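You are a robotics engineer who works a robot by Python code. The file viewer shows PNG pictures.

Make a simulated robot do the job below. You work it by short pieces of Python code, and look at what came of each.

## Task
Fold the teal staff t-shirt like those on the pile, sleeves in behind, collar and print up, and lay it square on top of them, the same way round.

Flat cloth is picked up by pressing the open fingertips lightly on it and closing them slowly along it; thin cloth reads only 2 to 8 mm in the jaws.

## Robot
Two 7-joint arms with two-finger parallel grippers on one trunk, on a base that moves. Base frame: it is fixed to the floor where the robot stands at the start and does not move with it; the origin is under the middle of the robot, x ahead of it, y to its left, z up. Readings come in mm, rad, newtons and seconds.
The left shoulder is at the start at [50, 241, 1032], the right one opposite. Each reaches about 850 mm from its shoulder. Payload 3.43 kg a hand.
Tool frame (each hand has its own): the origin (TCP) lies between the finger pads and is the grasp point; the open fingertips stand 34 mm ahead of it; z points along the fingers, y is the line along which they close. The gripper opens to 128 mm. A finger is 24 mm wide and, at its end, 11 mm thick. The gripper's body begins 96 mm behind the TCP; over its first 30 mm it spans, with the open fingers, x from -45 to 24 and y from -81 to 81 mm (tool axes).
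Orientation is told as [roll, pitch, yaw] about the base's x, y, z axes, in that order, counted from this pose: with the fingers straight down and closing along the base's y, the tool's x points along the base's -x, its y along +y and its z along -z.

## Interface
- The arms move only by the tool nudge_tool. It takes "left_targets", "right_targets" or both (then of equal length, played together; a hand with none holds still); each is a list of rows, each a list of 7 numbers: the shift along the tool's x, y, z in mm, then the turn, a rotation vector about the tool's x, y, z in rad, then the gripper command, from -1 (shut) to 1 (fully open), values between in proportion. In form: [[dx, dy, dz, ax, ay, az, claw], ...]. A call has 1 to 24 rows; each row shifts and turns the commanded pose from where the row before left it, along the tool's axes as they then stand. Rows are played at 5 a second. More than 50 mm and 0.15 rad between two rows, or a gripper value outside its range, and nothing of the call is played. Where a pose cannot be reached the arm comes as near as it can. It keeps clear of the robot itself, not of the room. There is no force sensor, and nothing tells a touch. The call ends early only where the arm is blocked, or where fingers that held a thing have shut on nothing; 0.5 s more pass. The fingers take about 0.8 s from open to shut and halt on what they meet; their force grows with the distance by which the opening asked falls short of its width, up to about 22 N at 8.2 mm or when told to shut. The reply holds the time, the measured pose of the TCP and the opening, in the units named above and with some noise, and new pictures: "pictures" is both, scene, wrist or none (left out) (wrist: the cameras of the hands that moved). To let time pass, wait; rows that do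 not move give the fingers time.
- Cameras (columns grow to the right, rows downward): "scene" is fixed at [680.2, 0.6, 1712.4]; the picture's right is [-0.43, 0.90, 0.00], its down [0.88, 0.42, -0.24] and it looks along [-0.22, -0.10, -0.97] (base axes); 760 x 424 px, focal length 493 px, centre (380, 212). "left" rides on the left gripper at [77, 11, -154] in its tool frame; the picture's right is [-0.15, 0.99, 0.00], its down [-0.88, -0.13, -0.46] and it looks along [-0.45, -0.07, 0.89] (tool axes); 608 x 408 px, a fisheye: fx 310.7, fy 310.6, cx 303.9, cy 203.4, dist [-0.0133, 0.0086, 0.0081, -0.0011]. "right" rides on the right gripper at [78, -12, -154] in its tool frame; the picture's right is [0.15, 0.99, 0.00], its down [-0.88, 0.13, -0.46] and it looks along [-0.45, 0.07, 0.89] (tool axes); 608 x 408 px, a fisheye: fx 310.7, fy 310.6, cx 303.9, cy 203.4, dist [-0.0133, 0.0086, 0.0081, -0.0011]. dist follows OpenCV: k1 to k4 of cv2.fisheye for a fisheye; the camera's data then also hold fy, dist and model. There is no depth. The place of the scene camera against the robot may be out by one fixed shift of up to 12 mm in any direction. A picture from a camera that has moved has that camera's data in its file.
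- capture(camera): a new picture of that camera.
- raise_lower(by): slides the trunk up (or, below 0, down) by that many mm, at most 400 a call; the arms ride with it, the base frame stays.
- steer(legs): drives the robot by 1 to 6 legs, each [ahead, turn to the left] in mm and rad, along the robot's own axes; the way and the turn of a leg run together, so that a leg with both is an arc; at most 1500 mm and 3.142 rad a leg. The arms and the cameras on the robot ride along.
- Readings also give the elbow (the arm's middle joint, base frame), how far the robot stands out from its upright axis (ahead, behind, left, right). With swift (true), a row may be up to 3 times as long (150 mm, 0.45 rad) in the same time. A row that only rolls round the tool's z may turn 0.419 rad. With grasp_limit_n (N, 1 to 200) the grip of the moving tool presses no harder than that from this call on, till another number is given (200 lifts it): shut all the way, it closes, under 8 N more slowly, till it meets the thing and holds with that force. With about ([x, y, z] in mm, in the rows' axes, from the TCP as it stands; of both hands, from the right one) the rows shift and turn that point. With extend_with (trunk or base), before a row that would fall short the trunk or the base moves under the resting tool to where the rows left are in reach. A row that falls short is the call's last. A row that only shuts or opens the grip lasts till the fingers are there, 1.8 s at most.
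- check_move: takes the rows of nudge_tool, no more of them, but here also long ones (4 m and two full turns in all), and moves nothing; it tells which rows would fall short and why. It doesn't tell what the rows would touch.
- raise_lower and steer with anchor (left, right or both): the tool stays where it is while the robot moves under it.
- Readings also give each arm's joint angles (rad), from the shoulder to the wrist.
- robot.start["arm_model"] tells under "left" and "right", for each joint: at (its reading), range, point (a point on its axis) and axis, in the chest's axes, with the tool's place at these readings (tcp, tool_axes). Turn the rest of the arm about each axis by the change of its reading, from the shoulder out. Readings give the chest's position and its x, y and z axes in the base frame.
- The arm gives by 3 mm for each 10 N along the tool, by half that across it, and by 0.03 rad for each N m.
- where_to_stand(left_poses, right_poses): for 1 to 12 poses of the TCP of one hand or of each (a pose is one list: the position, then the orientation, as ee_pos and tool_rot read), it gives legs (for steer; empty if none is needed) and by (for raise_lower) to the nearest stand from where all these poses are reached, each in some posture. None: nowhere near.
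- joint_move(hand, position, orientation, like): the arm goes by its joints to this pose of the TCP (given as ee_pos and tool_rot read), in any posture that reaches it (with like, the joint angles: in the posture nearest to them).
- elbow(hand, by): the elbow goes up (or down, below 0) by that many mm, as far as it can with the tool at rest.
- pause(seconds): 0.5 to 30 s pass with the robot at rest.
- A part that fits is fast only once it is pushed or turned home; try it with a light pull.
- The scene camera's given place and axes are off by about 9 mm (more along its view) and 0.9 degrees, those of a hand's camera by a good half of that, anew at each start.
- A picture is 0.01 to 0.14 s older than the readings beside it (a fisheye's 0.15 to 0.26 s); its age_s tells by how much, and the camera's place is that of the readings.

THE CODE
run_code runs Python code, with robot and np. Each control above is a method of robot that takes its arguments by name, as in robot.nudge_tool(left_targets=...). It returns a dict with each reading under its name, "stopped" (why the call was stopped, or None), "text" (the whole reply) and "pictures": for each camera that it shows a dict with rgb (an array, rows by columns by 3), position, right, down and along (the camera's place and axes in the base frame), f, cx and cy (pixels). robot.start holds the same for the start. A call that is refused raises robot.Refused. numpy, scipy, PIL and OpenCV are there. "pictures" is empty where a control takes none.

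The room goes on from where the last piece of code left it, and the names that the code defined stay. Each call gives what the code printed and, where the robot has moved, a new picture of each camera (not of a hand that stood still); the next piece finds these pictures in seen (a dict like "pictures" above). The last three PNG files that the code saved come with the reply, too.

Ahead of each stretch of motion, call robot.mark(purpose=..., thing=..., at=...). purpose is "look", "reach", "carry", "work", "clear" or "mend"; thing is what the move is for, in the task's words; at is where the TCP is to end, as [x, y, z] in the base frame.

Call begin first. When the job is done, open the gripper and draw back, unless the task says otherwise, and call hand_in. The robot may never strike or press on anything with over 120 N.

Request:
begin()

```text
The code runs in /workdir/runs/start0.
time_s: 0.0
left_ee_pos: [456.3, 141.3, 1064.0]
left_tool_rot: [0.0, 0.0, 0.002]
left_grip_width: 128.1
left_joint angles: [2.047, 0.464, -1.401, 1.374, 1.948, -2.011, 1.033]
left_elbow: [303.0, 362.0, 1166.0]
right_ee_pos: [316.6, -196.1, 1087.7]
right_tool_rot: [0.003, -0.002, -0.002]
right_grip_width: 128.1
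right_joint angles: [-0.243, 2.47, 0.927, 1.857, -0.59, 1.677, -2.244]
right_elbow: [122.0, -421.0, 1274.0]
trunk travel left (down, up): [-203.0, 198.0]
robot x, y, heading: [1.5, 2.5, -0.003]
stands out: [500.0, 280.0, 430.0, 490.0]
chest position: [0.0, -0.0, 1031.8]
chest axes: [[1.0, 0.0, 0.0], [0.0, 1.0, 0.0], [0.0, 0.0, 1.0]]
at 0 s; pictures: scene, right, left
```

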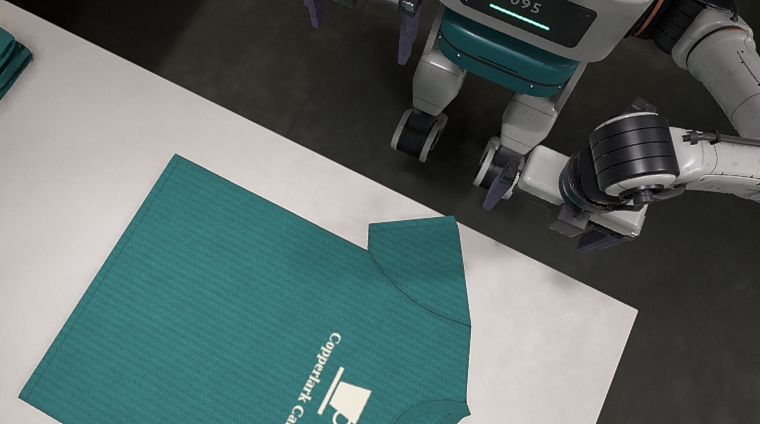

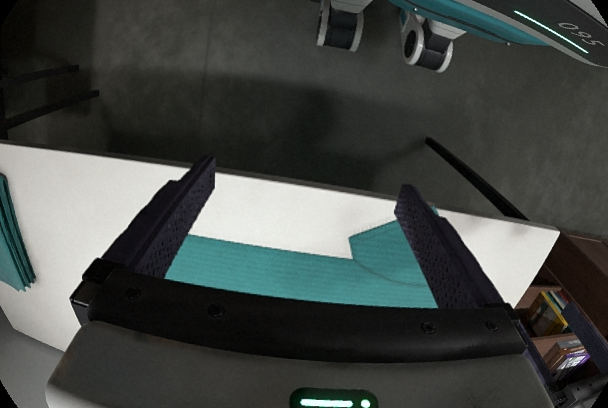

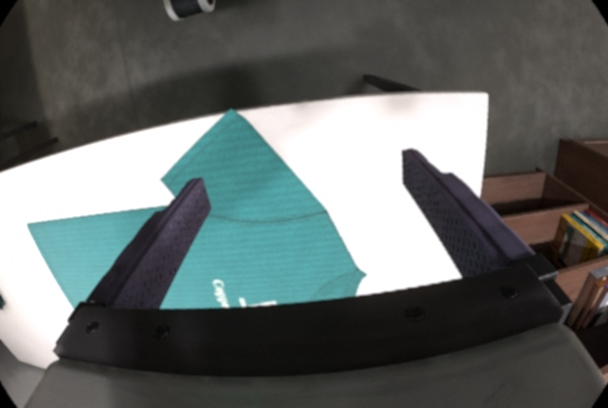

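```python
import numpy as np, cv2, json
from PIL import Image
s=robot.start
for k,v in s.items():
    if k not in('pictures',): print(k, v if k!='text' else '')
for c,p in s['pictures'].items():
    print(c,{k:(v if k!='rgb' else v.shape) for k,v in p.items()})
    Image.fromarray(p['rgb']).resize((p['rgb'].shape[1]*2,p['rgb'].shape[0]*2),Image.LANCZOS).save(f'start_{c}.png')
```

```text
stopped None
text 
time_s 0.0
left_ee_pos [456.3, 141.3, 1064.0]
left_tool_rot [0.0, 0.0, 0.002]
left_grip_width 128.1
left_joint angles [2.047, 0.464, -1.401, 1.374, 1.948, -2.011, 1.033]
left_elbow [303.0, 362.0, 1166.0]
right_ee_pos [316.6, -196.1, 1087.7]
right_tool_rot [0.003, -0.002, -0.002]
right_grip_width 128.1
right_joint angles [-0.243, 2.47, 0.927, 1.857, -0.59, 1.677, -2.244]
right_elbow [122.0, -421.0, 1274.0]
trunk travel left (down, up) [-203.0, 198.0]
robot x, y, heading [1.5, 2.5, -0.003]
stands out [500.0, 280.0, 430.0, 490.0]
chest position [0.0, -0.0, 1031.8]
chest axes [[1.0, 0.0, 0.0], [0.0, 1.0, 0.0], [0.0, 0.0, 1.0]]
arm_model {'left': {'at': [2.04657, 0.46356, -1.4015, 1.37357, 1.94779, -2.01027, 1.03393], 'range': [[-1.15192, 2.96706], [-0.40143, 2.56563], [-2.56563, 2.56563], [0.03491, 2.51327], [-2.86234, 2.86234], [-2.00713, 2.00713], [-3.00197, 3.00197]], 'point': [[50.0, 176.8, 0.0], [50.0, 241.2, 0.0], [123.9, 282.7, 38.1], [302.8, 362.1, 134.0], [361.7, 299.8, 181.5], [456.4, 141.3, 268.2], [456.4, 141.3, 213.2]], 'axis': [[0.0, -1.0, 0.0], [-0.458, 0.0, 0.889], [-0.7951, -0.4471, -0.4097], [0.5184, -0.1507, -0.8417], [-0.4643, 0.777, -0.4251], [-0.8585, -0.5128, 0.0005], [0.0006, 0.0, 1.0]], 'slides': [False, False, False, False, False, False, False], 'tcp': [456.3, 141.3, 32.2], 'tool_axes': [[-1.0, -0.0016, 0.0006], [-0.0016, 1.0, 0.0], [-0.0006, 0.0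, -1.0]]}, 'right': {'at': [-0.24208, 2.47034, 0.92607, 1.8572, -0.59079, 1.67674, -2.24432], 'range': [[-1.15192, 2.96706], [-0.40143, 2.56563], [-2.56563, 2.56563], [0.03491, 2.51327], [-2.86234, 2.86234], [-2.00713, 2.00713], [-3.00197, 3.00197]], 'point': [[50.0, -176.7, 0.0], [50.0, -241.1, 0.0], [67.5, -299.0, 70.7], [122.3, -421.5, 242.4], [189.4, -355.4, 269.5], [316.1, -197.1, 291.9], [316.2, -196.8, 236.9]], 'axis': [[0.0, -1.0, 0.0], [-0.9708, 0.0, 0.2398], [0.1877, -0.622, 0.7601], [-0.6863, 0.4706, 0.5546], [0.621, 0.776, 0.11], [-0.7809, 0.6247, 0.0012], [0.0018, 0.0041, -1.0]], 'slides': [False, False, False, False, False, False, False], 'tcp': [316.6, -196.1, 55.9], 'tool_axes': [[-1.0, 0.0013, -0.0018], [0.0013, 1.0, 0.0041], [0.0018, 0.0041, -1.0]]}}
scene {'position': array([6.8020e+02, 6.0000e-01, 1.7124e+03]), 'right': array([-0.4303,  0.9027,  0.    ]), 'down': array([ 0.8763,  0.4177, -0.2401]), 'along': array([-0.2168, -0.1033, -0.9707]), 'f': 492.9, 'cx': 380.0, 'cy': 212.0, 'age_s': 0.07, 'rgb': (424, 760, 3)}
right {'position': array([ 238.8, -208.6, 1242.8]), 'right': array([-0.1448,  0.9895,  0.0032]), 'down': array([0.8799, 0.1272, 0.4579]), 'along': array([ 0.4527,  0.0691, -0.8889]), 'f': 310.7, 'cx': 303.9, 'cy': 203.4, 'fy': 310.6, 'dist': array([-0.0133,  0.0086,  0.0081, -0.0011]), 'model': 'fisheye', 'age_s': 0.243, 'rgb': (408, 608, 3)}
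left {'position': array([ 379.2,  153. , 1218. ]), 'right': array([ 1.450e-01,  9.895e-01, -3.000e-04]), 'down': array([ 0.881 , -0.129 ,  0.4552]), 'along': array([ 0.4504, -0.0664, -0.8904]), 'f': 310.7, 'cx': 303.9, 'cy': 203.4, 'fy': 310.6, 'dist': array([-0.0133,  0.0086,  0.0081, -0.0011]), 'model': 'fisheye', 'age_s': 0.242, 'rgb': (408, 608, 3)}
at 0 s; pictures: start_scene.png, start_right.png, start_left.png
```

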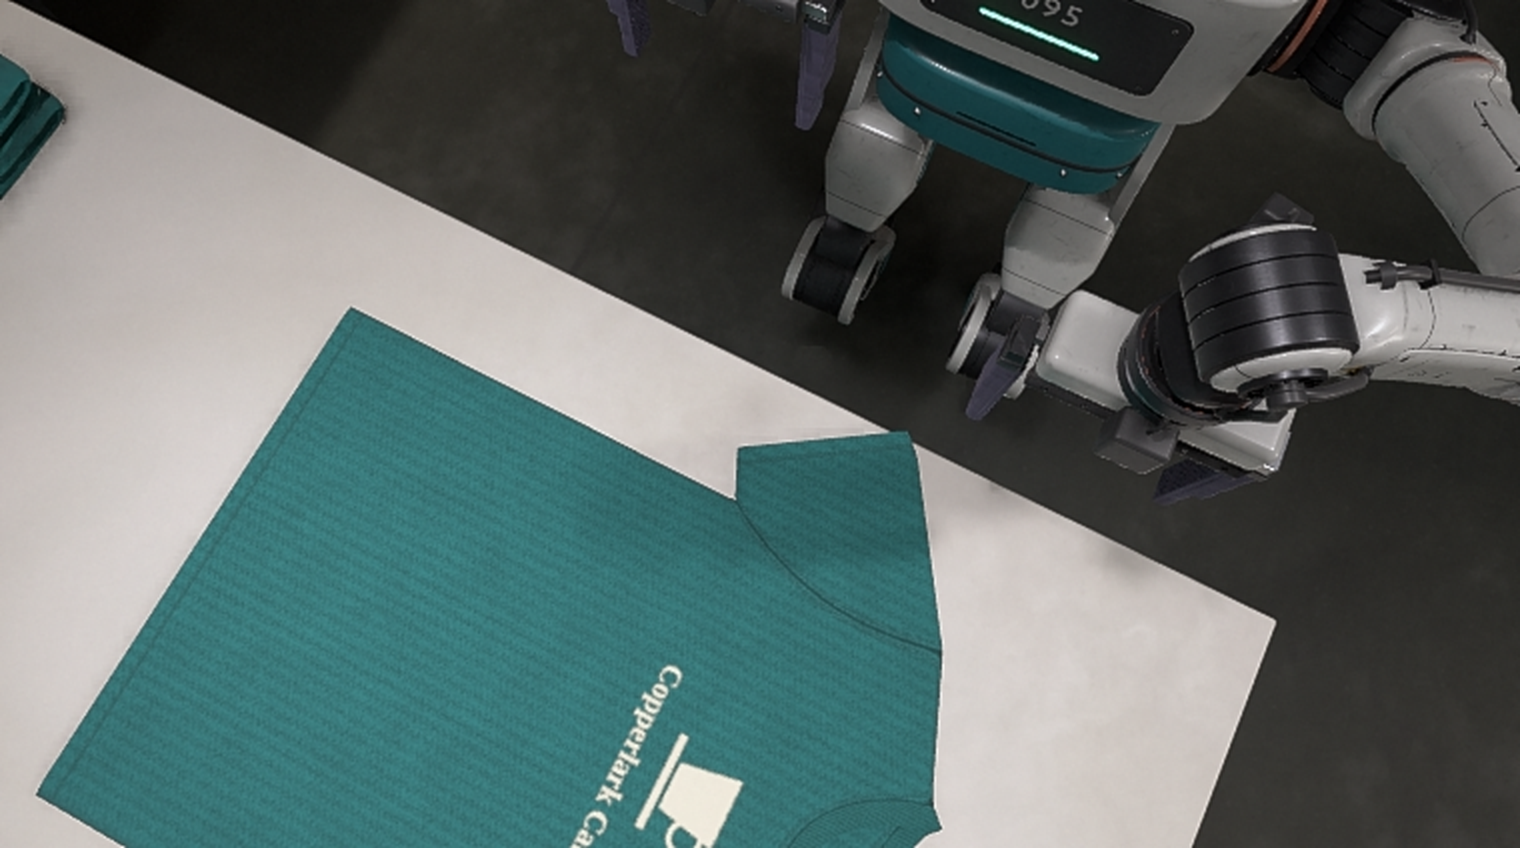

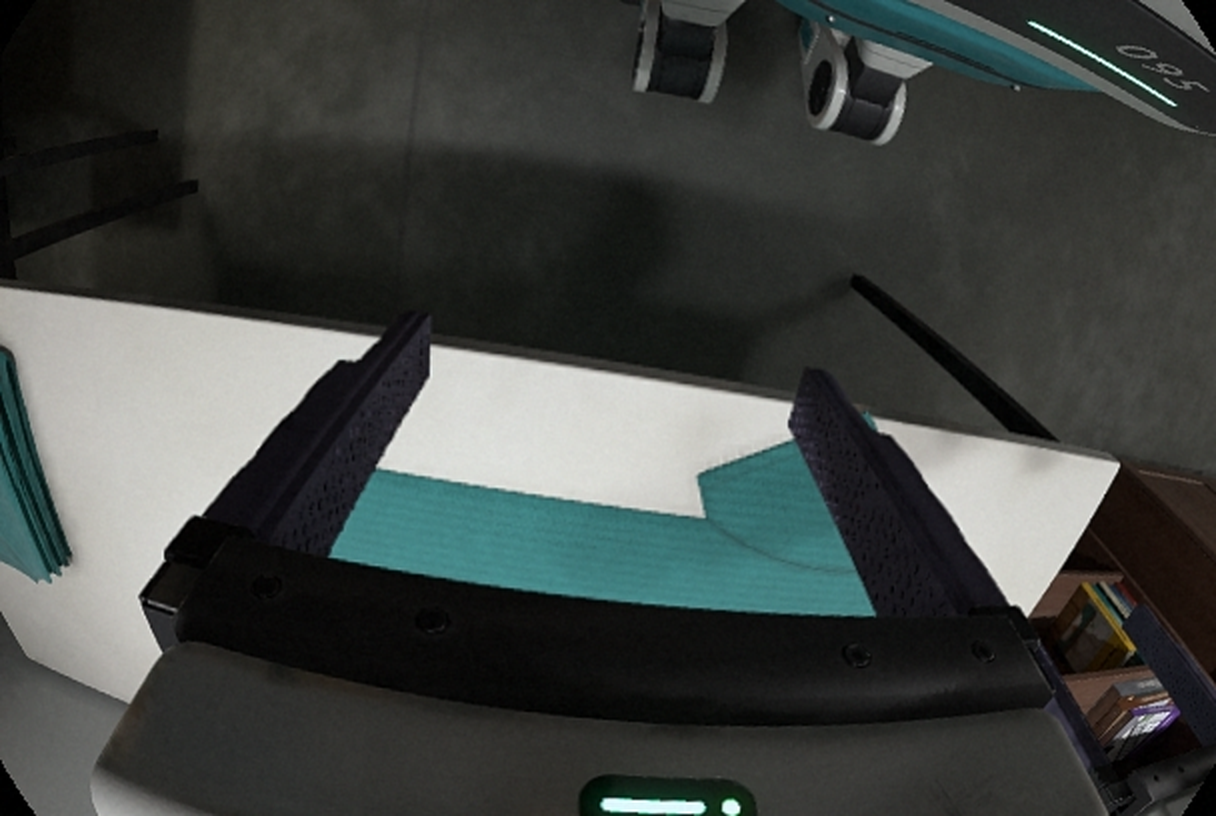

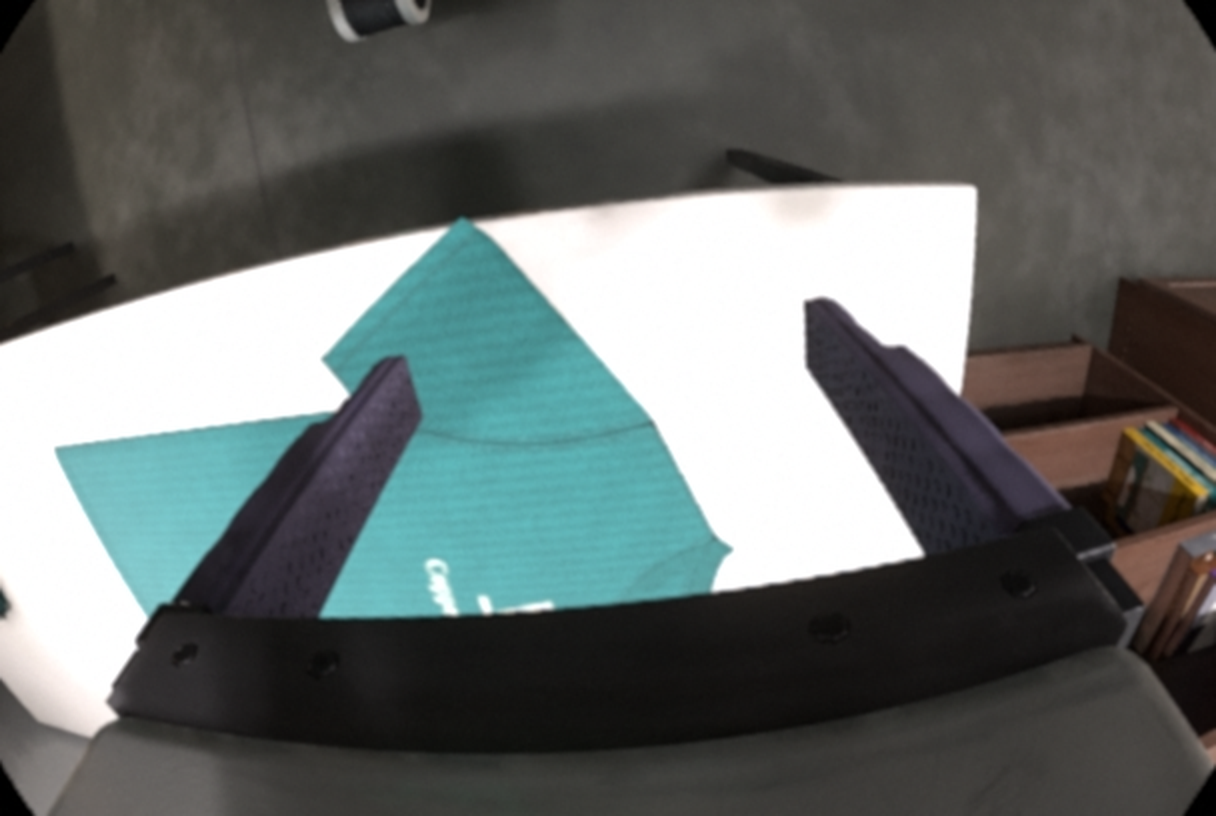

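```python
def ray(p,u,v):
    if p.get('model')=='fisheye':
        K=np.array([[p['f'],0,p['cx']],[0,p['fy'],p['cy']],[0,0,1.]])
        x=(u-p['cx'])/p['f']; y=(v-p['cy'])/p['fy']
        td=np.hypot(x,y); th=td; k=p['dist']
        for _ in range(20):
            f=th*(1+k[0]*th**2+k[1]*th**4+k[2]*th**6+k[3]*th**8)-td
            df=1+3*k[0]*th**2+5*k[1]*th**4+7*k[2]*th**6+9*k[3]*th**8
            th-=f/df
        if td<1e-9: d=np.array([0,0,1.])
        else: d=np.array([np.sin(th)*x/td,np.sin(th)*y/td,np.cos(th)])
    else:
        d=np.array([(u-p['cx'])/p['f'],(v-p['cy'])/p['f'],1.])
    D=d[0]*np.array(p['right'])+d[1]*np.array(p['down'])+d[2]*np.array(p['along'])
    return np.array(p['position'],float),D/np.linalg.norm(D)
def onz(p,u,v,z):
    o,d=ray(p,u,v); return o+d*(z-o[2])/d[2]
def proj(p,X):
    X=np.asarray(X,float); Y=X-np.array(p['position'])
    x=Y@np.array(p['right']); y=Y@np.array(p['down']); z=Y@np.array(p['along'])
    if p.get('model')=='fisheye':
        r=np.hypot(x,y); th=np.arctan2(r,z); k=p['dist']
        td=th*(1+k[0]*th**2+k[1]*th**4+k[2]*th**6+k[3]*th**8)
        s=td/np.maximum(r,1e-9)
        return np.stack([p['cx']+p['f']*x*s,p['cy']+p['fy']*y*s],-1)
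    z=np.where(z>1e-6,z,1e-6)
    return np.stack([p['cx']+p['f']*x/z,p['cy']+p['f']*y/z],-1)
def tri(obs):
    A=np.zeros((3,3));b=np.zeros(3)
    rs=[ray(*o) for o in obs]
    for o,d in rs:
        M=np.eye(3)-np.outer(d,d);A+=M;b+=M@o
    X=np.linalg.solve(A,b)
    return X.round(1),[round(float(np.linalg.norm(np.cross(X-o,d))),1) for o,d in rs]
P0=robot.start['pictures'];S,R,L=P0['scene'],P0['right'],P0['left']
h=lambda p,u,v:(p,u/2-.25,v/2-.25)
print('tablecorner',tri([h(S,1276,621),h(R,1119,460),h(L,976,186)]))
print('hem near',tri([h(S,351,308),h(L,55,449)]))
print('sleeve low',tri([h(S,738,448),h(R,697,474),h(L,322,358)]))
print('armpit',tri([h(S,736,499),h(R,705,518)]))
print('sleeve tip',tri([h(S,909,432),h(L,464,217)]))
print('shoulder',tri([h(S,941,652),h(L,653,423)]))
print('collar',tri([h(S,942,828),h(L,733,548)]))
```

```text
tablecorner (array([445. , 406.9, 805.1]), [4.5, 5.7, 8.2])
hem near (array([ 549.6, -507. ,  795.8]), [8.3, 8.3])
sleeve low (array([510.8, -95.6, 809.1]), [9.5, 3.6, 6.5])
armpit (array([551.9, -80.8, 817.8]), [4.2, 4.2])
sleeve tip (array([427.4,  39.9, 802.3]), [7.2, 7.2])
shoulder (array([599.9, 146.7, 812.5]), [7.3, 7.3])
collar (array([733.6, 203.6, 811.4]), [5.7, 5.7])
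at 0 s; pictures: none, as the robot has not moved
```

```python
def ortho(p,z,x0=300,x1=1400,y0=-1300,y1=500,sc=0.8,grid=100,name=None):
    # image: up=+x, left=+y
    H=int((x1-x0)*sc);W=int((y1-y0)*sc)
    xs=x1-(np.arange(H)+.5)/sc; ys=y1-(np.arange(W)+.5)/sc
    X=np.stack(list(np.meshgrid(xs,ys,indexing='ij'))+[np.full((H,W),float(z))],-1)
    uv=proj(p,X).astype(np.float32)
    im=cv2.remap(np.ascontiguousarray(p['rgb']),uv[...,0],uv[...,1],cv2.INTER_CUBIC)
    if grid:
        ov=im.copy()
        for x in range(int(np.ceil(x0/grid))*grid,x1,grid):
            r=int((x1-x)*sc);cv2.line(ov,(0,r),(W,r),(255,0,0),1)
        for y in range(int(np.ceil(y0/grid))*grid,y1,grid):
            c=int((y1-y)*sc);cv2.line(ov,(c,0),(c,H),(255,0,0),1)
        im=cv2.addWeighted(ov,.3,im,.7,0)
        for x in range(int(np.ceil(x0/grid))*grid,x1,grid):
            r=int((x1-x)*sc);cv2.putText(im,str(x),(2,r-2),0,.4,(255,200,0),1)
        for y in range(int(np.ceil(y0/grid))*grid,y1,grid):
            c=int((y1-y)*sc);cv2.putText(im,str(y),(c+2,12),0,.4,(255,200,0),1)
    if name: Image.fromarray(im).save(name)
    return im
ortho(S,805,name='oS.png');ortho(R,805,x1=1600,y0=-1500,sc=.7,name='oR.png');ortho(L,805,x1=1600,y0=-1500,sc=.7,name='oL.png');
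```

```text
at 0 s; pictures: oS.png, oR.png, oL.png
```

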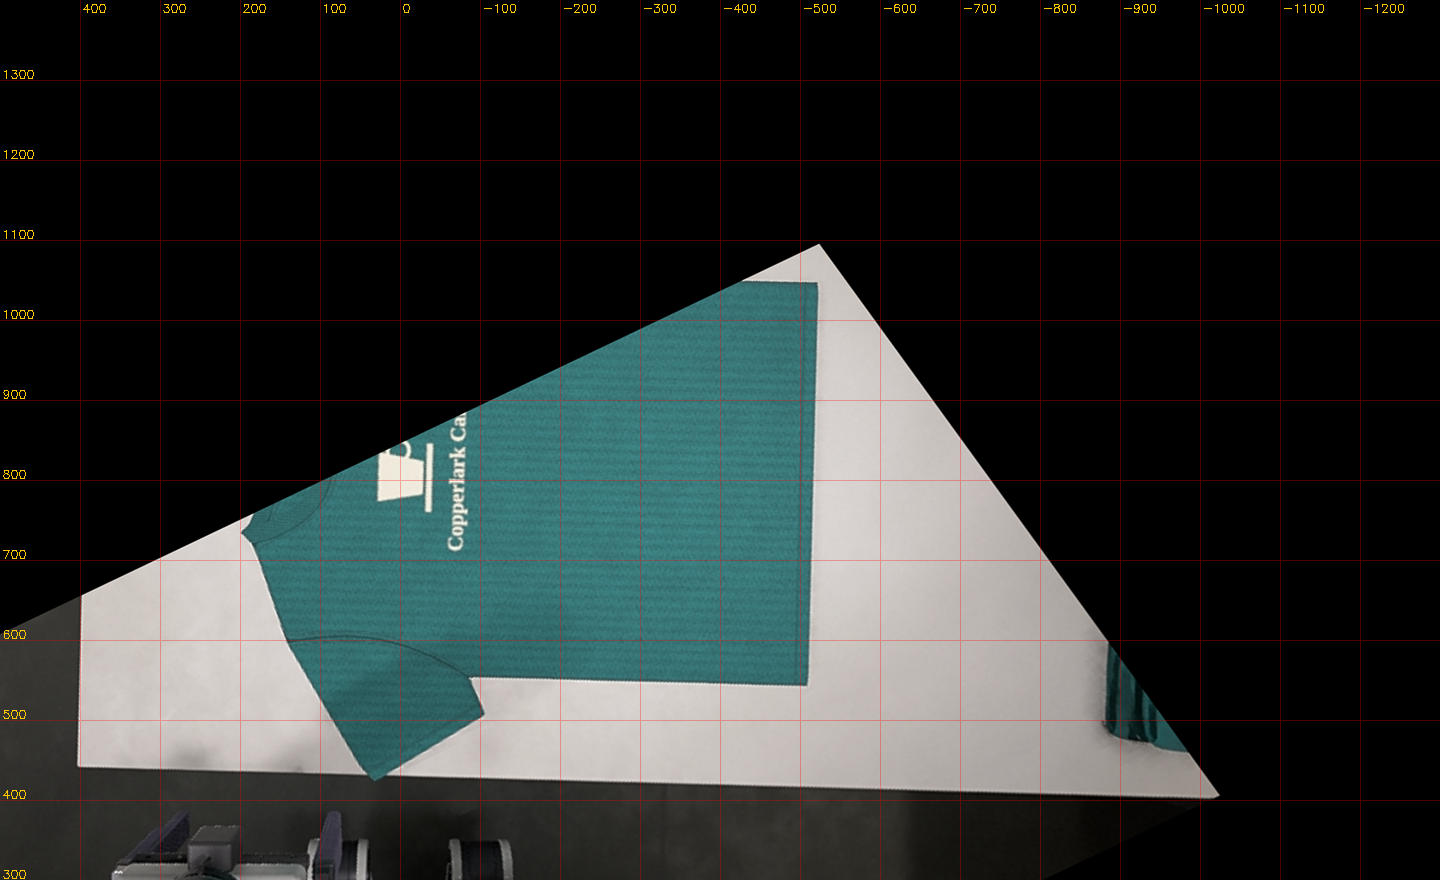

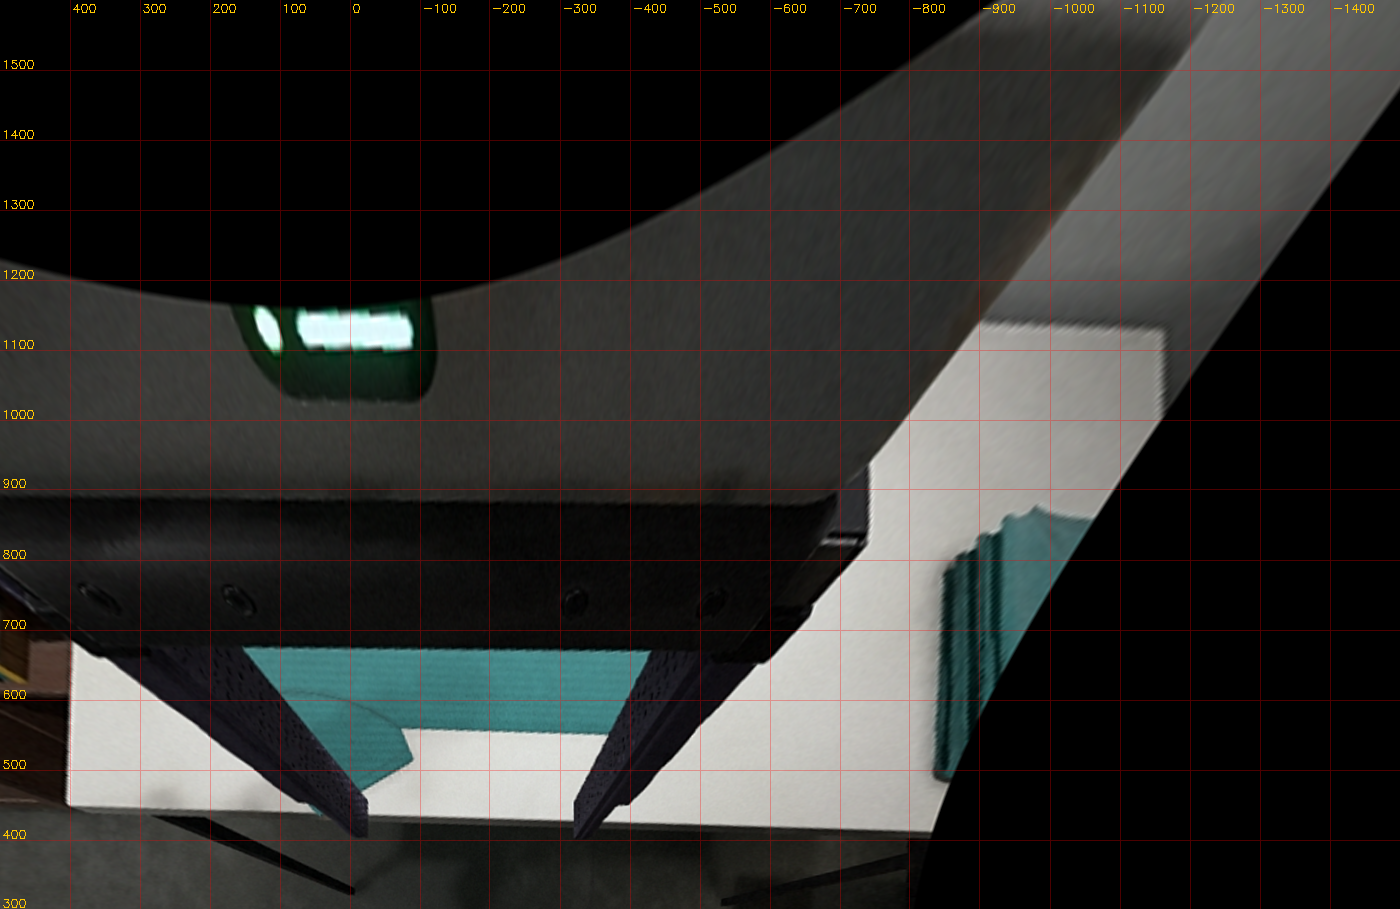

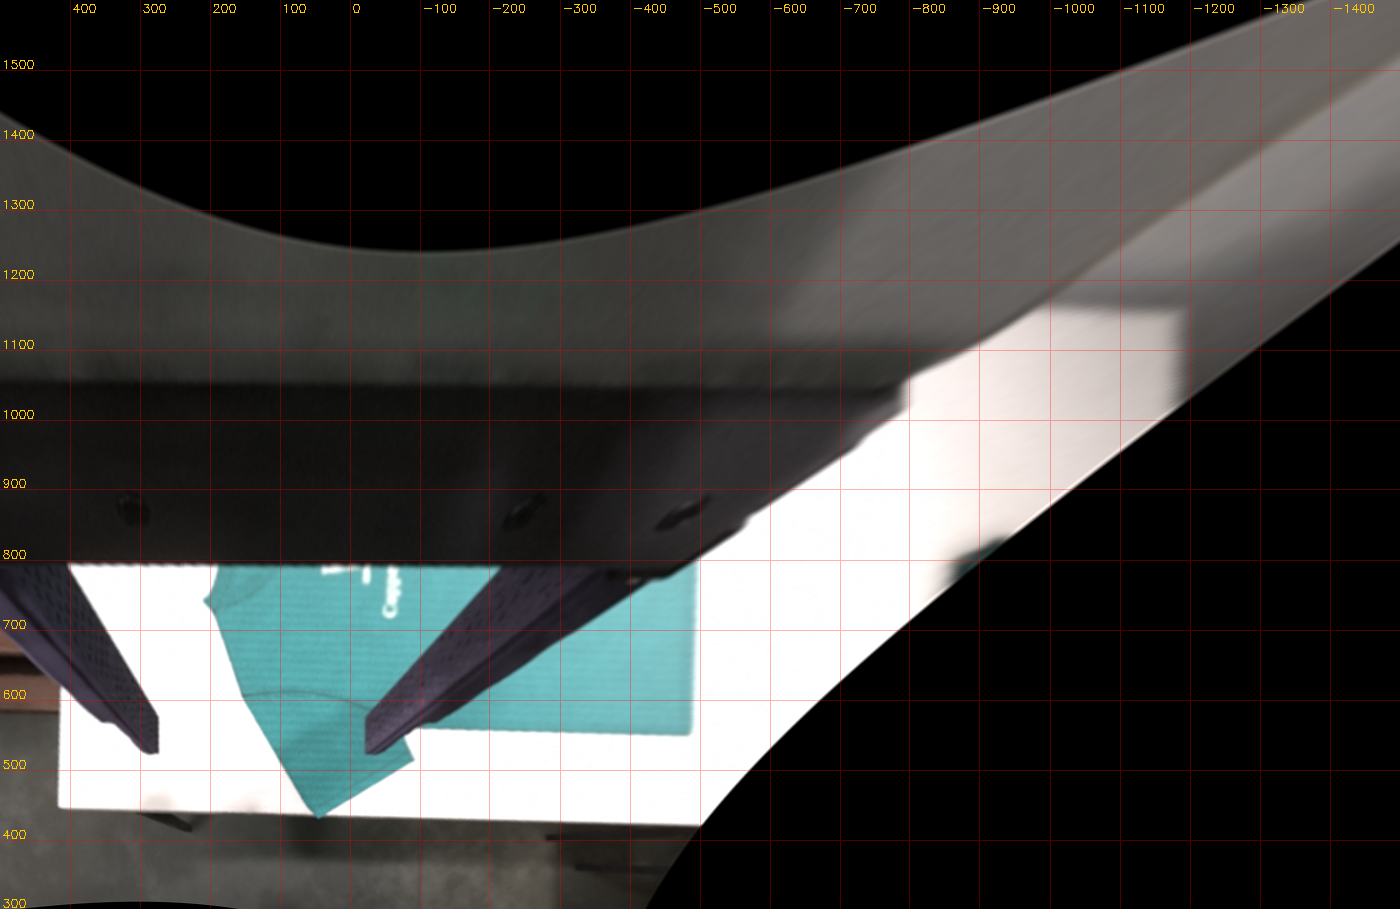

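```python
print('screw1',tri([h(S,917,111),h(R,831,19)]))
print('screw2',tri([h(S,1062,173),h(R,1016,88)]))
print('bar1',tri([h(S,982,11),h(R,1031,23)]))
print('bar2',tri([h(S,1097,57),h(R,1175,104)]))
print('wheelR',tri([h(S,848,320),h(R,708,101)]))
print('wheelR',tri([h(S,786,292),h(R,640,90)]))
print('leg foot', onz(R,856/2,279/2,0), onz(L,730/2,153/2,0))
print('chair?', onz(R,156/2,135/2,0), onz(R,195/2,187/2,0))
import inspect
print([m for m in dir(robot) if not m.startswith('_')])
for m in ['nudge_tool','check_move','steer','where_to_stand','joint_move','raise_lower','capture','mark','elbow']:
    try: print(m, inspect.signature(getattr(robot,m)), getattr(robot,m).__doc__)
    except Exception as e: print(m,e)
Image.fromarray(R['rgb'][130:330,0:100]).resize((600,1200),Image.LANCZOS).save('a.png')
g=(255*(R['rgb']/255.)**.45).astype(np.uint8)
Image.fromarray(g).resize((1216,816),Image.LANCZOS).save('b.png')
g=(255*(S['rgb']/255.)**.5).astype(np.uint8)
Image.fromarray(g).resize((1520,848),Image.LANCZOS).save('c.png')
```

```text
screw1 (array([153.3, -87. , 874.9]), [1.2, 1.2])
screw2 (array([149.7,  60.8, 863.7]), [3.1, 3.1])
bar1 (array([ 160.3,  -59.8, 1039.9]), [5.6, 5.6])
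bar2 (array([ 156.7,   36.3, 1034.2]), [6.5, 6.5])
wheelR (array([204.3, -87.2, 427.7]), [4.9, 4.9])
wheelR (array([ 207.1, -177.8,  438.8]), [7.4, 7.4])
leg foot [484.72770288 377.31921889   0.        ] [483.33809964 376.3868976    0.        ]
chair? [  321.26132679 -1248.8467826      0.        ] [  447.33386632 -1127.88162485     0.        ]
['Refused', 'start']
nudge_tool (**given) None
check_move (**given) None
steer (**given) None
where_to_stand (**given) None
joint_move (**given) None
raise_lower (**given) None
capture (**given) None
mark (**given) None
elbow (**given) None
at 0 s; pictures: a.png, b.png, c.png
```

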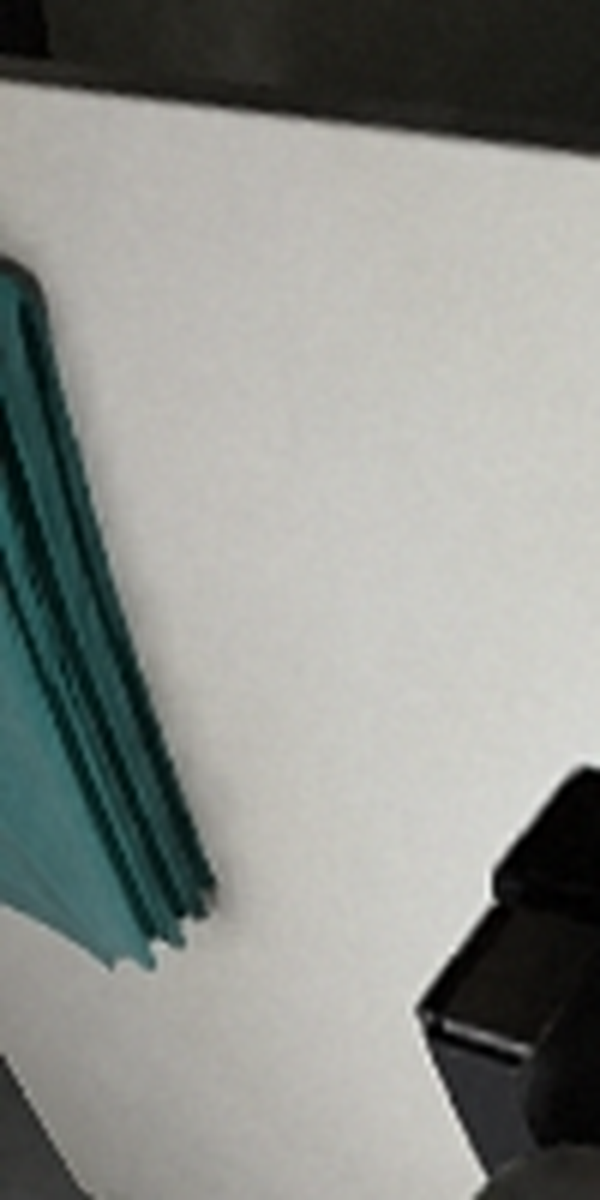

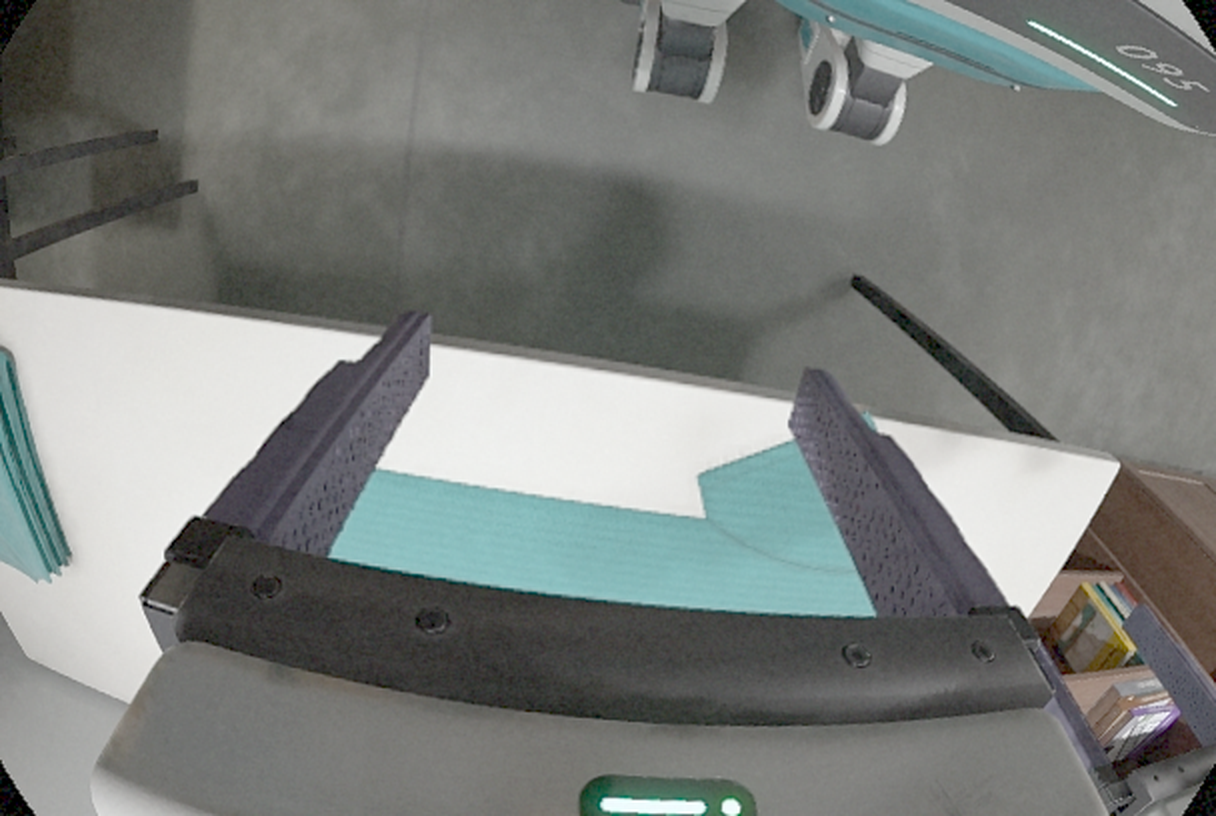

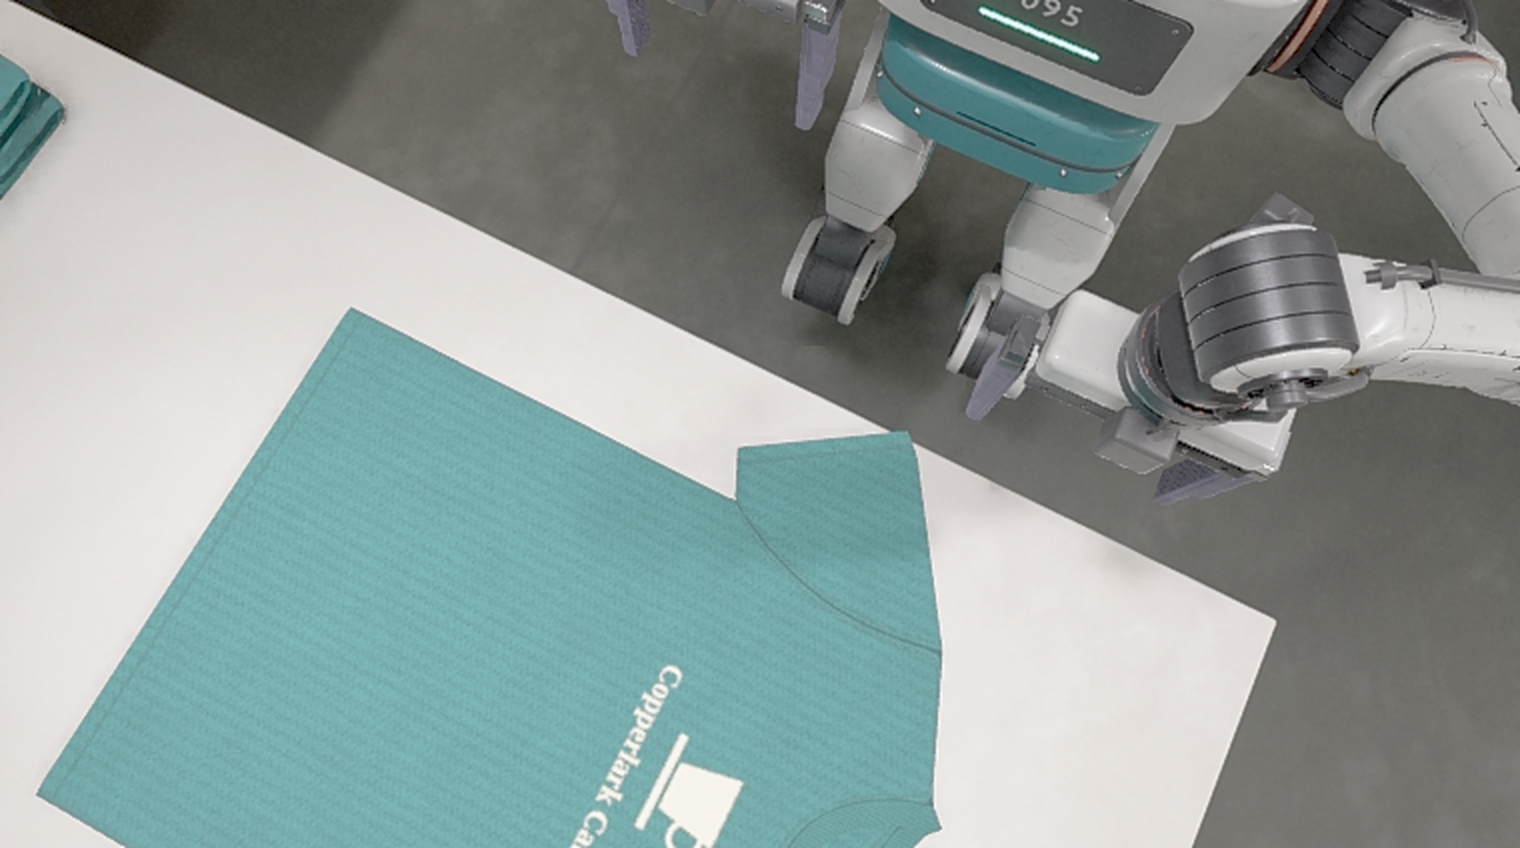

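```python
from scipy.spatial.transform import Rotation as Rot, Slerp
from scipy.interpolate import CubicSpline, PchipInterpolator
from scipy.optimize import least_squares
R0=np.diag([-1.,1,-1])
def rpy2R(r): return Rot.from_euler('xyz',r).as_matrix()@R0
def R2rpy(M): return Rot.from_matrix(M@R0.T).as_euler('xyz')
def rz(a): return Rot.from_rotvec([0,0,a]).as_matrix()
def ori(yaw,tilt=0,toward=0):
    # fingers lean by tilt (deg) toward horizontal direction 'toward' (deg)
    t=np.radians(toward); ax=np.array([np.sin(t),-np.cos(t),0])
    return Rot.from_rotvec(ax*np.radians(tilt)).as_matrix()@rz(np.radians(yaw))@R0
AM=robot.start['arm_model']
def fk(hand,q):
    m=AM[hand]; Rm=np.eye(3); t=np.zeros(3); pts=[]
    for i in range(7):
        a=np.array(m['axis'][i]);a=a/np.linalg.norm(a);p=np.array(m['point'][i])
        pts.append(Rm@p+t)
        Ri=Rot.from_rotvec(a*(q[i]-m['at'][i])).as_matrix()
        t=t+Rm@(p-Ri@p); Rm=Rm@Ri
    return Rm@np.array(m['tcp'])+t, Rm@np.array(m['tool_axes']).T, pts
def ik(hand,pos,Rt,base,zc,q0,w=3.):
    Rb=rz(base[2]); p=Rb.T@(np.array(pos)-np.array([base[0],base[1],zc])); Rl=Rb.T@Rt
    rg=np.array(AM[hand]['range']); q0=np.clip(q0,rg[:,0]+.021,rg[:,1]-.021)
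    def f(q):
        a,b,_=fk(hand,q)
        return np.r_[a-p,200*Rot.from_matrix(b@Rl.T).as_rotvec(),w*(q-q0)]
    r=least_squares(f,q0,bounds=(rg[:,0]+.02,rg[:,1]-.02))
    e=f(r.x); pts=fk(hand,r.x)[2]
    return r.x,np.linalg.norm(e[:6]),pts
print(ori(0,30,0)[:,2], ori(-90,25,-90)[:,2])
last=robot.start
base=(110,-175,-0.025)
for zc in (1032,1130,1200):
  print('chest',zc)
  for hand,y in(('left',140),('right',-490)):
    q=np.array(AM[hand]['at'])
    for x,z,tl in [(600,1050,0),(675,840,0),(660,1000,10),(620,1200,35),(560,1350,55),(500,1340,55),(640,1210,45),(790,1080,35),(660,950,40),(540,835,45)]:
        q,e,pts=ik(hand,(x,y,z),ori(-90,tl,0),base,zc,q)
        print(hand,x,z,tl,round(e,1),q.round(2),pts[3].round(0),pts[5].round(0))
```

```text
[ 0.5        0.        -0.8660254] [ 2.58779051e-17 -4.22618262e-01 -9.06307787e-01]
chest 1032
left 600 1050 0 0.1 [ 2.17  0.81 -1.68  1.31  1.9  -1.99 -1.  ] [240. 452. 127.] [482. 327. 254.]
left 675 840 0 0.0 [ 1.79  0.78 -1.8   1.26  1.74 -1.55 -1.08] [280. 445.  46.] [557. 329.  44.]
left 660 1000 10 0.0 [ 2.07  0.83 -1.7   1.35  1.75 -1.73 -1.03] [247. 457. 104.] [501. 328. 200.]
left 620 1200 35 0.0 [ 2.41  0.87 -1.55  1.43  1.68 -1.79 -0.98] [194. 465. 160.] [367. 324. 361.]
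left 560 1350 55 0.0 [ 2.65  0.82 -1.45  1.35  1.59 -1.81 -1.02] [154. 454. 201.] [249. 321. 453.]
left 500 1340 55 0.0 [ 2.73  0.9  -1.41  1.51  1.66 -1.91 -0.93] [131. 472. 191.] [189. 320. 443.]
left 640 1210 45 0.0 [ 2.4   0.93 -1.55  1.53  1.58 -1.64 -0.95] [186. 477. 150.] [355. 324. 345.]
left 790 1080 35 0.1 [ 2.07  0.67 -1.64  1.03  1.55 -1.41 -1.18] [276. 417. 120.] [536. 328. 241.]
left 660 950 40 0.1 [ 1.96  1.2  -1.7   2.    1.28 -1.26 -0.7 ] [171. 523.  47.] [390. 325.  99.]
left 540 835 45 7.9 [ 1.78  1.58 -1.91  2.49  0.8  -1.08 -0.44] [ 66. 551.  -3.] [264. 327. -27.]
right 600 1050 0 0.1 [-0.64  2.55  0.8   1.25 -0.84  1.69 -1.2 ] [ 219. -403.  204.] [ 498. -303.  254.]
right 675 840 0 0.1 [-1.13  2.55  0.89  1.19 -1.07  1.35 -1.19] [ 296. -402.  101.] [ 573. -301.   44.]
right 660 1000 10 0.0 [-0.81  2.47  0.96  1.29 -1.07  1.49 -1.13] [ 242. -420.  166.] [ 517. -302.  200.]
right 620 1200 35 0.0 [-0.44  2.39  1.07  1.38 -1.17  1.52 -1.06] [ 159. -440.  212.] [ 382. -306.  361.]
right 560 1350 55 0.0 [-0.2   2.39  1.17  1.32 -1.24  1.53 -1.08] [ 106. -438.  234.] [ 264. -308.  453.]
right 500 1340 55 0.0 [-0.08  2.3   1.19  1.49 -1.21  1.61 -0.99] [  75. -461.  218.] [ 205. -310.  443.]
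right 640 1210 45 0.0 [-0.42  2.33  1.07  1.49 -1.28  1.36 -1.  ] [ 151. -454.  203.] [ 371. -306.  345.]
right 790 1080 35 3.2 [-1.1   2.55  1.52  0.99 -1.59  1.38 -1.2 ] [ 289. -399.  120.] [ 548. -303.  239.]
right 660 950 40 0.1 [-1.13  2.02  1.37  1.95 -1.84  1.2  -0.7 ] [ 191. -511.   62.] [ 406. -305.   99.]
right 540 835 45 0.1 [-1.13  1.66  0.98  2.49 -2.4   1.07 -0.36] [  94. -548.    8.] [ 271. -308.  -30.]
chest 1130
left 600 1050 0 0.1 [ 1.83  0.93 -1.45  1.53  1.72 -1.91 -0.91] [243. 478.  54.] [482. 327. 156.]
left 675 840 0 0.0 [ 1.47  0.79 -1.59  1.25  1.53 -1.47 -1.07] [282. 446. -23.] [557. 329. -54.]
left 660 1000 10 0.0 [ 1.73  0.93 -1.48  1.52  1.55 -1.65 -0.96] [249. 477.  34.] [501. 328. 102.]
left 620 1200 35 0.0 [ 2.04  1.04 -1.28  1.76  1.52 -1.76 -0.85] [202. 499.  83.] [367. 324. 263.]
left 560 1350 55 0.0 [ 2.3   1.03 -1.13  1.78  1.48 -1.84 -0.84] [176. 497. 123.] [249. 321. 355.]
left 500 1340 55 0.0 [ 2.36  1.11 -1.08  1.93  1.6  -1.93 -0.75] [152. 511. 116.] [189. 320. 345.]
left 640 1210 45 0.0 [ 2.02  1.09 -1.28  1.84  1.41 -1.61 -0.83] [191. 508.  75.] [355. 324. 247.]
left 790 1080 35 0.1 [ 1.77  0.79 -1.42  1.27  1.32 -1.35 -1.06] [277. 447.  48.] [536. 328. 143.]
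left 660 950 40 0.1 [ 1.53  1.24 -1.52  2.05  1.01 -1.14 -0.62] [169. 528.  -4.] [390. 325.   1.]
left 540 835 45 0.1 [ 1.2   1.49 -1.77  2.41  0.27 -0.96 -0.13] [ 91. 549. -20.] [ 255.  322. -128.]
right 600 1050 0 0.1 [-0.63  2.55  0.56  1.48 -0.79  1.37 -1.19] [ 219. -406.  201.] [ 498. -303.  156.]
right 675 840 0 22.6 [-1.13  2.55  0.62  1.36 -1.    0.95 -1.17] [ 295. -406.   97.] [ 542. -312.  -47.]
right 660 1000 10 0.0 [-0.8   2.51  0.65  1.46 -0.98  1.15 -1.12] [ 246. -415.  168.] [ 517. -302.  102.]
right 620 1200 35 0.0 [-0.29  2.33  0.7   1.72 -1.14  1.19 -0.97] [ 128. -456.  210.] [ 382. -306.  263.]
right 560 1350 55 0.0 [ 0.03  2.26  0.79  1.76 -1.2   1.25 -0.93] [  59. -471.  209.] [ 265. -308.  355.]
right 500 1340 55 0.0 [ 0.19  2.15  0.8   1.91 -1.19  1.37 -0.86] [  30. -492.  182.] [ 205. -310.  345.]
right 640 1210 45 0.0 [-0.27  2.28  0.7   1.8  -1.31  1.05 -0.86] [ 122. -468.  200.] [ 371. -306.  247.]
right 790 1080 35 0.1 [-0.92  2.55  0.87  1.2  -1.24  0.95 -1.11] [ 269. -403.  150.] [ 552. -301.  143.]
right 660 950 40 0.2 [-0.97  2.09  0.84  2.01 -2.03  0.86 -0.45] [ 195. -502.   84.] [ 406. -305.    1.]
right 540 835 45 4.9 [-1.13  1.85  0.55  2.37 -2.84  0.9   0.04] [ 144. -536.   25.] [ 275. -310. -122.]
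chest 1200
left 600 1050 0 0.1 [ 1.74  0.99 -1.53  1.62  1.67 -1.74 -0.9 ] [234. 489.  32.] [482. 327.  86.]
left 675 840 0 0.0 [ 1.38  0.74 -1.65  1.18  1.52 -1.32 -1.1 ] [287. 437. -49.] [ 557.  329. -124.]
left 660 1000 10 0.0 [ 1.63  0.96 -1.55  1.57  1.5  -1.5  -0.93] [245. 483.  11.] [501. 328.  32.]
left 620 1200 35 0.0 [ 1.92  1.15 -1.33  1.93  1.46 -1.62 -0.79] [183. 517.  54.] [367. 324. 193.]
left 560 1350 55 0.0 [ 2.18  1.19 -1.15  2.03  1.48 -1.72 -0.75] [155. 522.  82.] [249. 321. 285.]
left 500 1340 55 0.0 [ 2.24  1.28 -1.09  2.18  1.61 -1.8  -0.68] [127. 533.  73.] [189. 320. 275.]
left 640 1210 45 0.0 [ 1.9   1.2  -1.34  2.    1.33 -1.47 -0.76] [172. 523.  46.] [355. 324. 177.]
left 790 1080 35 0.1 [ 1.65  0.84 -1.47  1.36  1.27 -1.22 -0.99] [271. 459.  21.] [536. 328.  73.]
left 660 950 40 0.1 [ 1.37  1.22 -1.57  2.02  0.83 -1.01 -0.52] [171. 526. -25.] [390. 325. -69.]
left 540 835 45 0.2 [ 0.97  1.37 -1.75  2.26  0.01 -0.9   0.05] [115. 541. -49.] [ 255.  321. -198.]
right 600 1050 0 0.1 [-0.71  2.55  0.49  1.57 -0.83  1.18 -1.17] [ 235. -407.  187.] [ 498. -303.   86.]
right 675 840 0 52.5 [-1.13  2.55  0.45  1.49 -1.    0.67 -1.14] [ 294. -408.   95.] [ 508. -326. -100.]
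right 660 1000 10 0.0 [-0.88  2.55  0.54  1.51 -0.99  0.95 -1.1 ] [ 263. -407.  154.] [ 517. -302.   32.]
right 620 1200 35 0.1 [-0.25  2.35  0.49  1.89 -1.19  0.96 -0.89] [ 123. -455.  213.] [ 383. -306.  193.]
right 560 1350 55 0.0 [ 0.17  2.23  0.54  2.   -1.26  1.06 -0.82] [  34. -481.  197.] [ 265. -308.  285.]
right 500 1340 55 0.0 [ 0.38  2.11  0.5   2.16 -1.25  1.2  -0.78] [   4. -503.  161.] [ 205. -310.  275.]
right 640 1210 45 0.0 [-0.24  2.3   0.48  1.96 -1.42  0.83 -0.73] [ 118. -466.  204.] [ 371. -306.  177.]
right 790 1080 35 0.1 [-0.97  2.55  0.75  1.29 -1.28  0.77 -1.02] [ 277. -404.  136.] [ 552. -301.   73.]
right 660 950 40 0.2 [-1.13  2.13  0.79  1.98 -2.27  0.76 -0.26] [ 215. -497.   62.] [ 406. -305.  -69.]
right 540 835 45 34.7 [-1.13  2.11  0.38  2.22 -2.84  0.76  0.28] [ 209. -503.   54.] [ 302. -312. -159.]
at 0 s; pictures: none, as the robot has not moved
```

```python
rng=np.random.default_rng(0)
def sols(hand,pos,Rt,base,zc,n=40):
    rg=np.array(AM[hand]['range']);out=[]
    for i in range(n):
        q,e,pts=ik(hand,pos,Rt,base,zc,rng.uniform(rg[:,0],rg[:,1]),w=.5)
        if e<1: out.append((np.minimum(q-rg[:,0],rg[:,1]-q).min(),q,pts[3]))
    out.sort(key=lambda a:-a[0]); return out
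for m,q,el in sols('right',(670,-490,840),ori(90),base,1032)[:14]: print(round(m,2),q.round(2),el.round(0))
print()
for m,q,el in sols('right',(590,-720,1130),ori(0,35,-65),base,1032)[:14]: print(round(m,2),q.round(2),el.round(0))
```

```text
0.29 [ 1.57  0.71 -1.42  1.22  1.52 -1.71 -1.09] [ 298. -428.    2.]
0.03 [-1.12  2.53  0.89  1.22 -1.07  1.34  1.97] [ 292. -406.  104.]
0.03 [ 1.31 -0.38  0.92  1.22  2.02  1.97  0.88] [ 337. -142.  -65.]
0.02 [-1.13  2.52  0.91  1.22  2.05 -1.35 -1.17] [ 292. -408.  100.]
0.02 [-1.13  2.52  0.91  1.22 -1.09  1.35  1.98] [ 292. -408.  100.]
0.02 [-1.13  2.52  0.91  1.22 -1.09  1.35  1.98] [ 292. -408.  100.]
0.02 [ 2.   -0.38  2.2   1.22  1.02  1.31  0.91] [ 322. -141.  111.]
0.02 [ 2.14  0.5  -2.55  1.22 -0.82  1.21  1.87] [ 293. -379.  137.]
0.02 [ 2.14 -0.24  2.55  1.22 -2.46 -1.15 -2.09] [ 314. -180.  151.]
0.02 [-1.1   2.55  0.85  1.22 -1.04  1.32  1.96] [ 292. -403.  108.]
0.02 [ 2.14  0.5  -2.55  1.22 -0.82  1.21  1.87] [ 293. -379.  137.]
0.02 [-1.1   2.55  0.85  1.22 -1.04  1.32  1.96] [ 292. -403.  108.]
0.02 [-1.1   2.55  0.85  1.22 -1.04  1.32  1.96] [ 292. -403.  108.]
0.02 [ 1.26  0.59 -0.82  1.22 -2.05  1.99  1.98] [ 307. -401.  -69.]

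0.28 [-0.46  2.28  0.79  1.3   1.54 -1.72  0.08] [ 158. -467.  185.]
0.24 [ 1.83 -0.17  0.92  1.3   1.55  1.69  1.9 ] [ 345. -206.   91.]
0.23 [ 2.67  0.86 -2.34  1.3   1.53 -1.73  0.08] [ 158. -468.  183.]
0.23 [ 1.76 -0.11  0.79  1.3   1.67  1.78  1.9 ] [ 351. -222.   73.]
0.2 [-0.56  2.23  0.98  1.3   1.43 -1.81  0.08] [ 168. -476.  166.]
0.17 [ 1.73 -0.07  0.72  1.3   1.74  1.83  1.91] [ 354. -233.   63.]
0.16 [ 1.96 -0.24  1.15  1.3   1.36  1.54  1.91] [ 330. -185.  123.]
0.14 [ 2.71 -0.07  2.42  1.3   0.03  1.02  2.54] [ 192. -233.  276.]
0.14 [ 2.02 -0.26  1.25  1.3   1.27  1.47  1.93] [ 321. -178.  138.]
0.11 [ 2.32 -0.29  1.74  1.3  -2.3  -1.21 -1.06] [ 273. -172.  205.]
0.11 [ 2.45  0.95 -1.94  1.3   1.31 -1.9   0.06] [ 180. -483.  146.]
0.11 [ 2.19 -0.29  1.52  1.3   1.04  1.32  2.  ] [ 296. -170.  176.]
0.1 [ 2.73  0.82 -2.46  1.3   1.61 -1.67  0.08] [ 152. -459.  196.]
0.02 [1.64 0.06 0.51 1.3  1.96 1.99 1.96] [ 357. -268.   38.]
at 0 s; pictures: none, as the robot has not moved
```

```python
def show(r,keys=('left_ee_pos','left_tool_rot','left_grip_width','right_ee_pos','right_tool_rot','right_grip_width','robot x, y, heading','chest position','left_joint angles','right_joint angles')):
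    global last
    last=r
    print('t',r.get('time_s'),'stopped:',r['stopped'])
    for k in keys: print(' ',k,r.get(k))
robot.mark(purpose='reach',thing='teal staff t-shirt',at=[675,140,840])
r=robot.steer(legs=[[0,-0.97],[212,0],[0,0.945]])
show(r); print(r['text'])
```

```text
t 6.7 stopped: None
  left_ee_pos [582.0, -61.7, 1063.8]
  left_tool_rot [0.0, 0.0, -0.058]
  left_grip_width 128.1
  right_ee_pos [422.2, -390.8, 1087.9]
  right_tool_rot [0.004, -0.002, -0.061]
  right_grip_width 128.1
  robot x, y, heading [119.6, -173.6, -0.059]
  chest position [118.1, -175.9, 1031.8]
  left_joint angles [2.046, 0.464, -1.4, 1.374, 1.946, -2.011, 1.033]
  right_joint angles [-0.241, 2.47, 0.925, 1.857, -0.592, 1.677, -2.244]
time_s: 6.7
left_ee_pos: [582.0, -61.7, 1063.8]
left_tool_rot: [0.0, 0.0, -0.058]
left_grip_width: 128.1
left_joint angles: [2.046, 0.464, -1.4, 1.374, 1.946, -2.011, 1.033]
left_elbow: [442.0, 168.0, 1166.0]
right_ee_pos: [422.2, -390.8, 1087.9]
right_tool_rot: [0.004, -0.002, -0.061]
right_grip_width: 128.1
right_joint angles: [-0.241, 2.47, 0.925, 1.857, -0.592, 1.677, -2.244]
right_elbow: [215.0, -604.0, 1274.0]
trunk travel left (down, up): [-203.0, 198.0]
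robot x, y, heading: [119.6, -173.6, -0.059]
stands out: [500.0, 280.0, 430.0, 490.0]
chest position: [118.1, -175.9, 1031.8]
chest axes: [[0.9982, -0.0594, 0.0], [0.0594, 0.9982, -0.0002], [0.0, 0.0002, 1.0]]
at 7 s; pictures: scene, right, left
```

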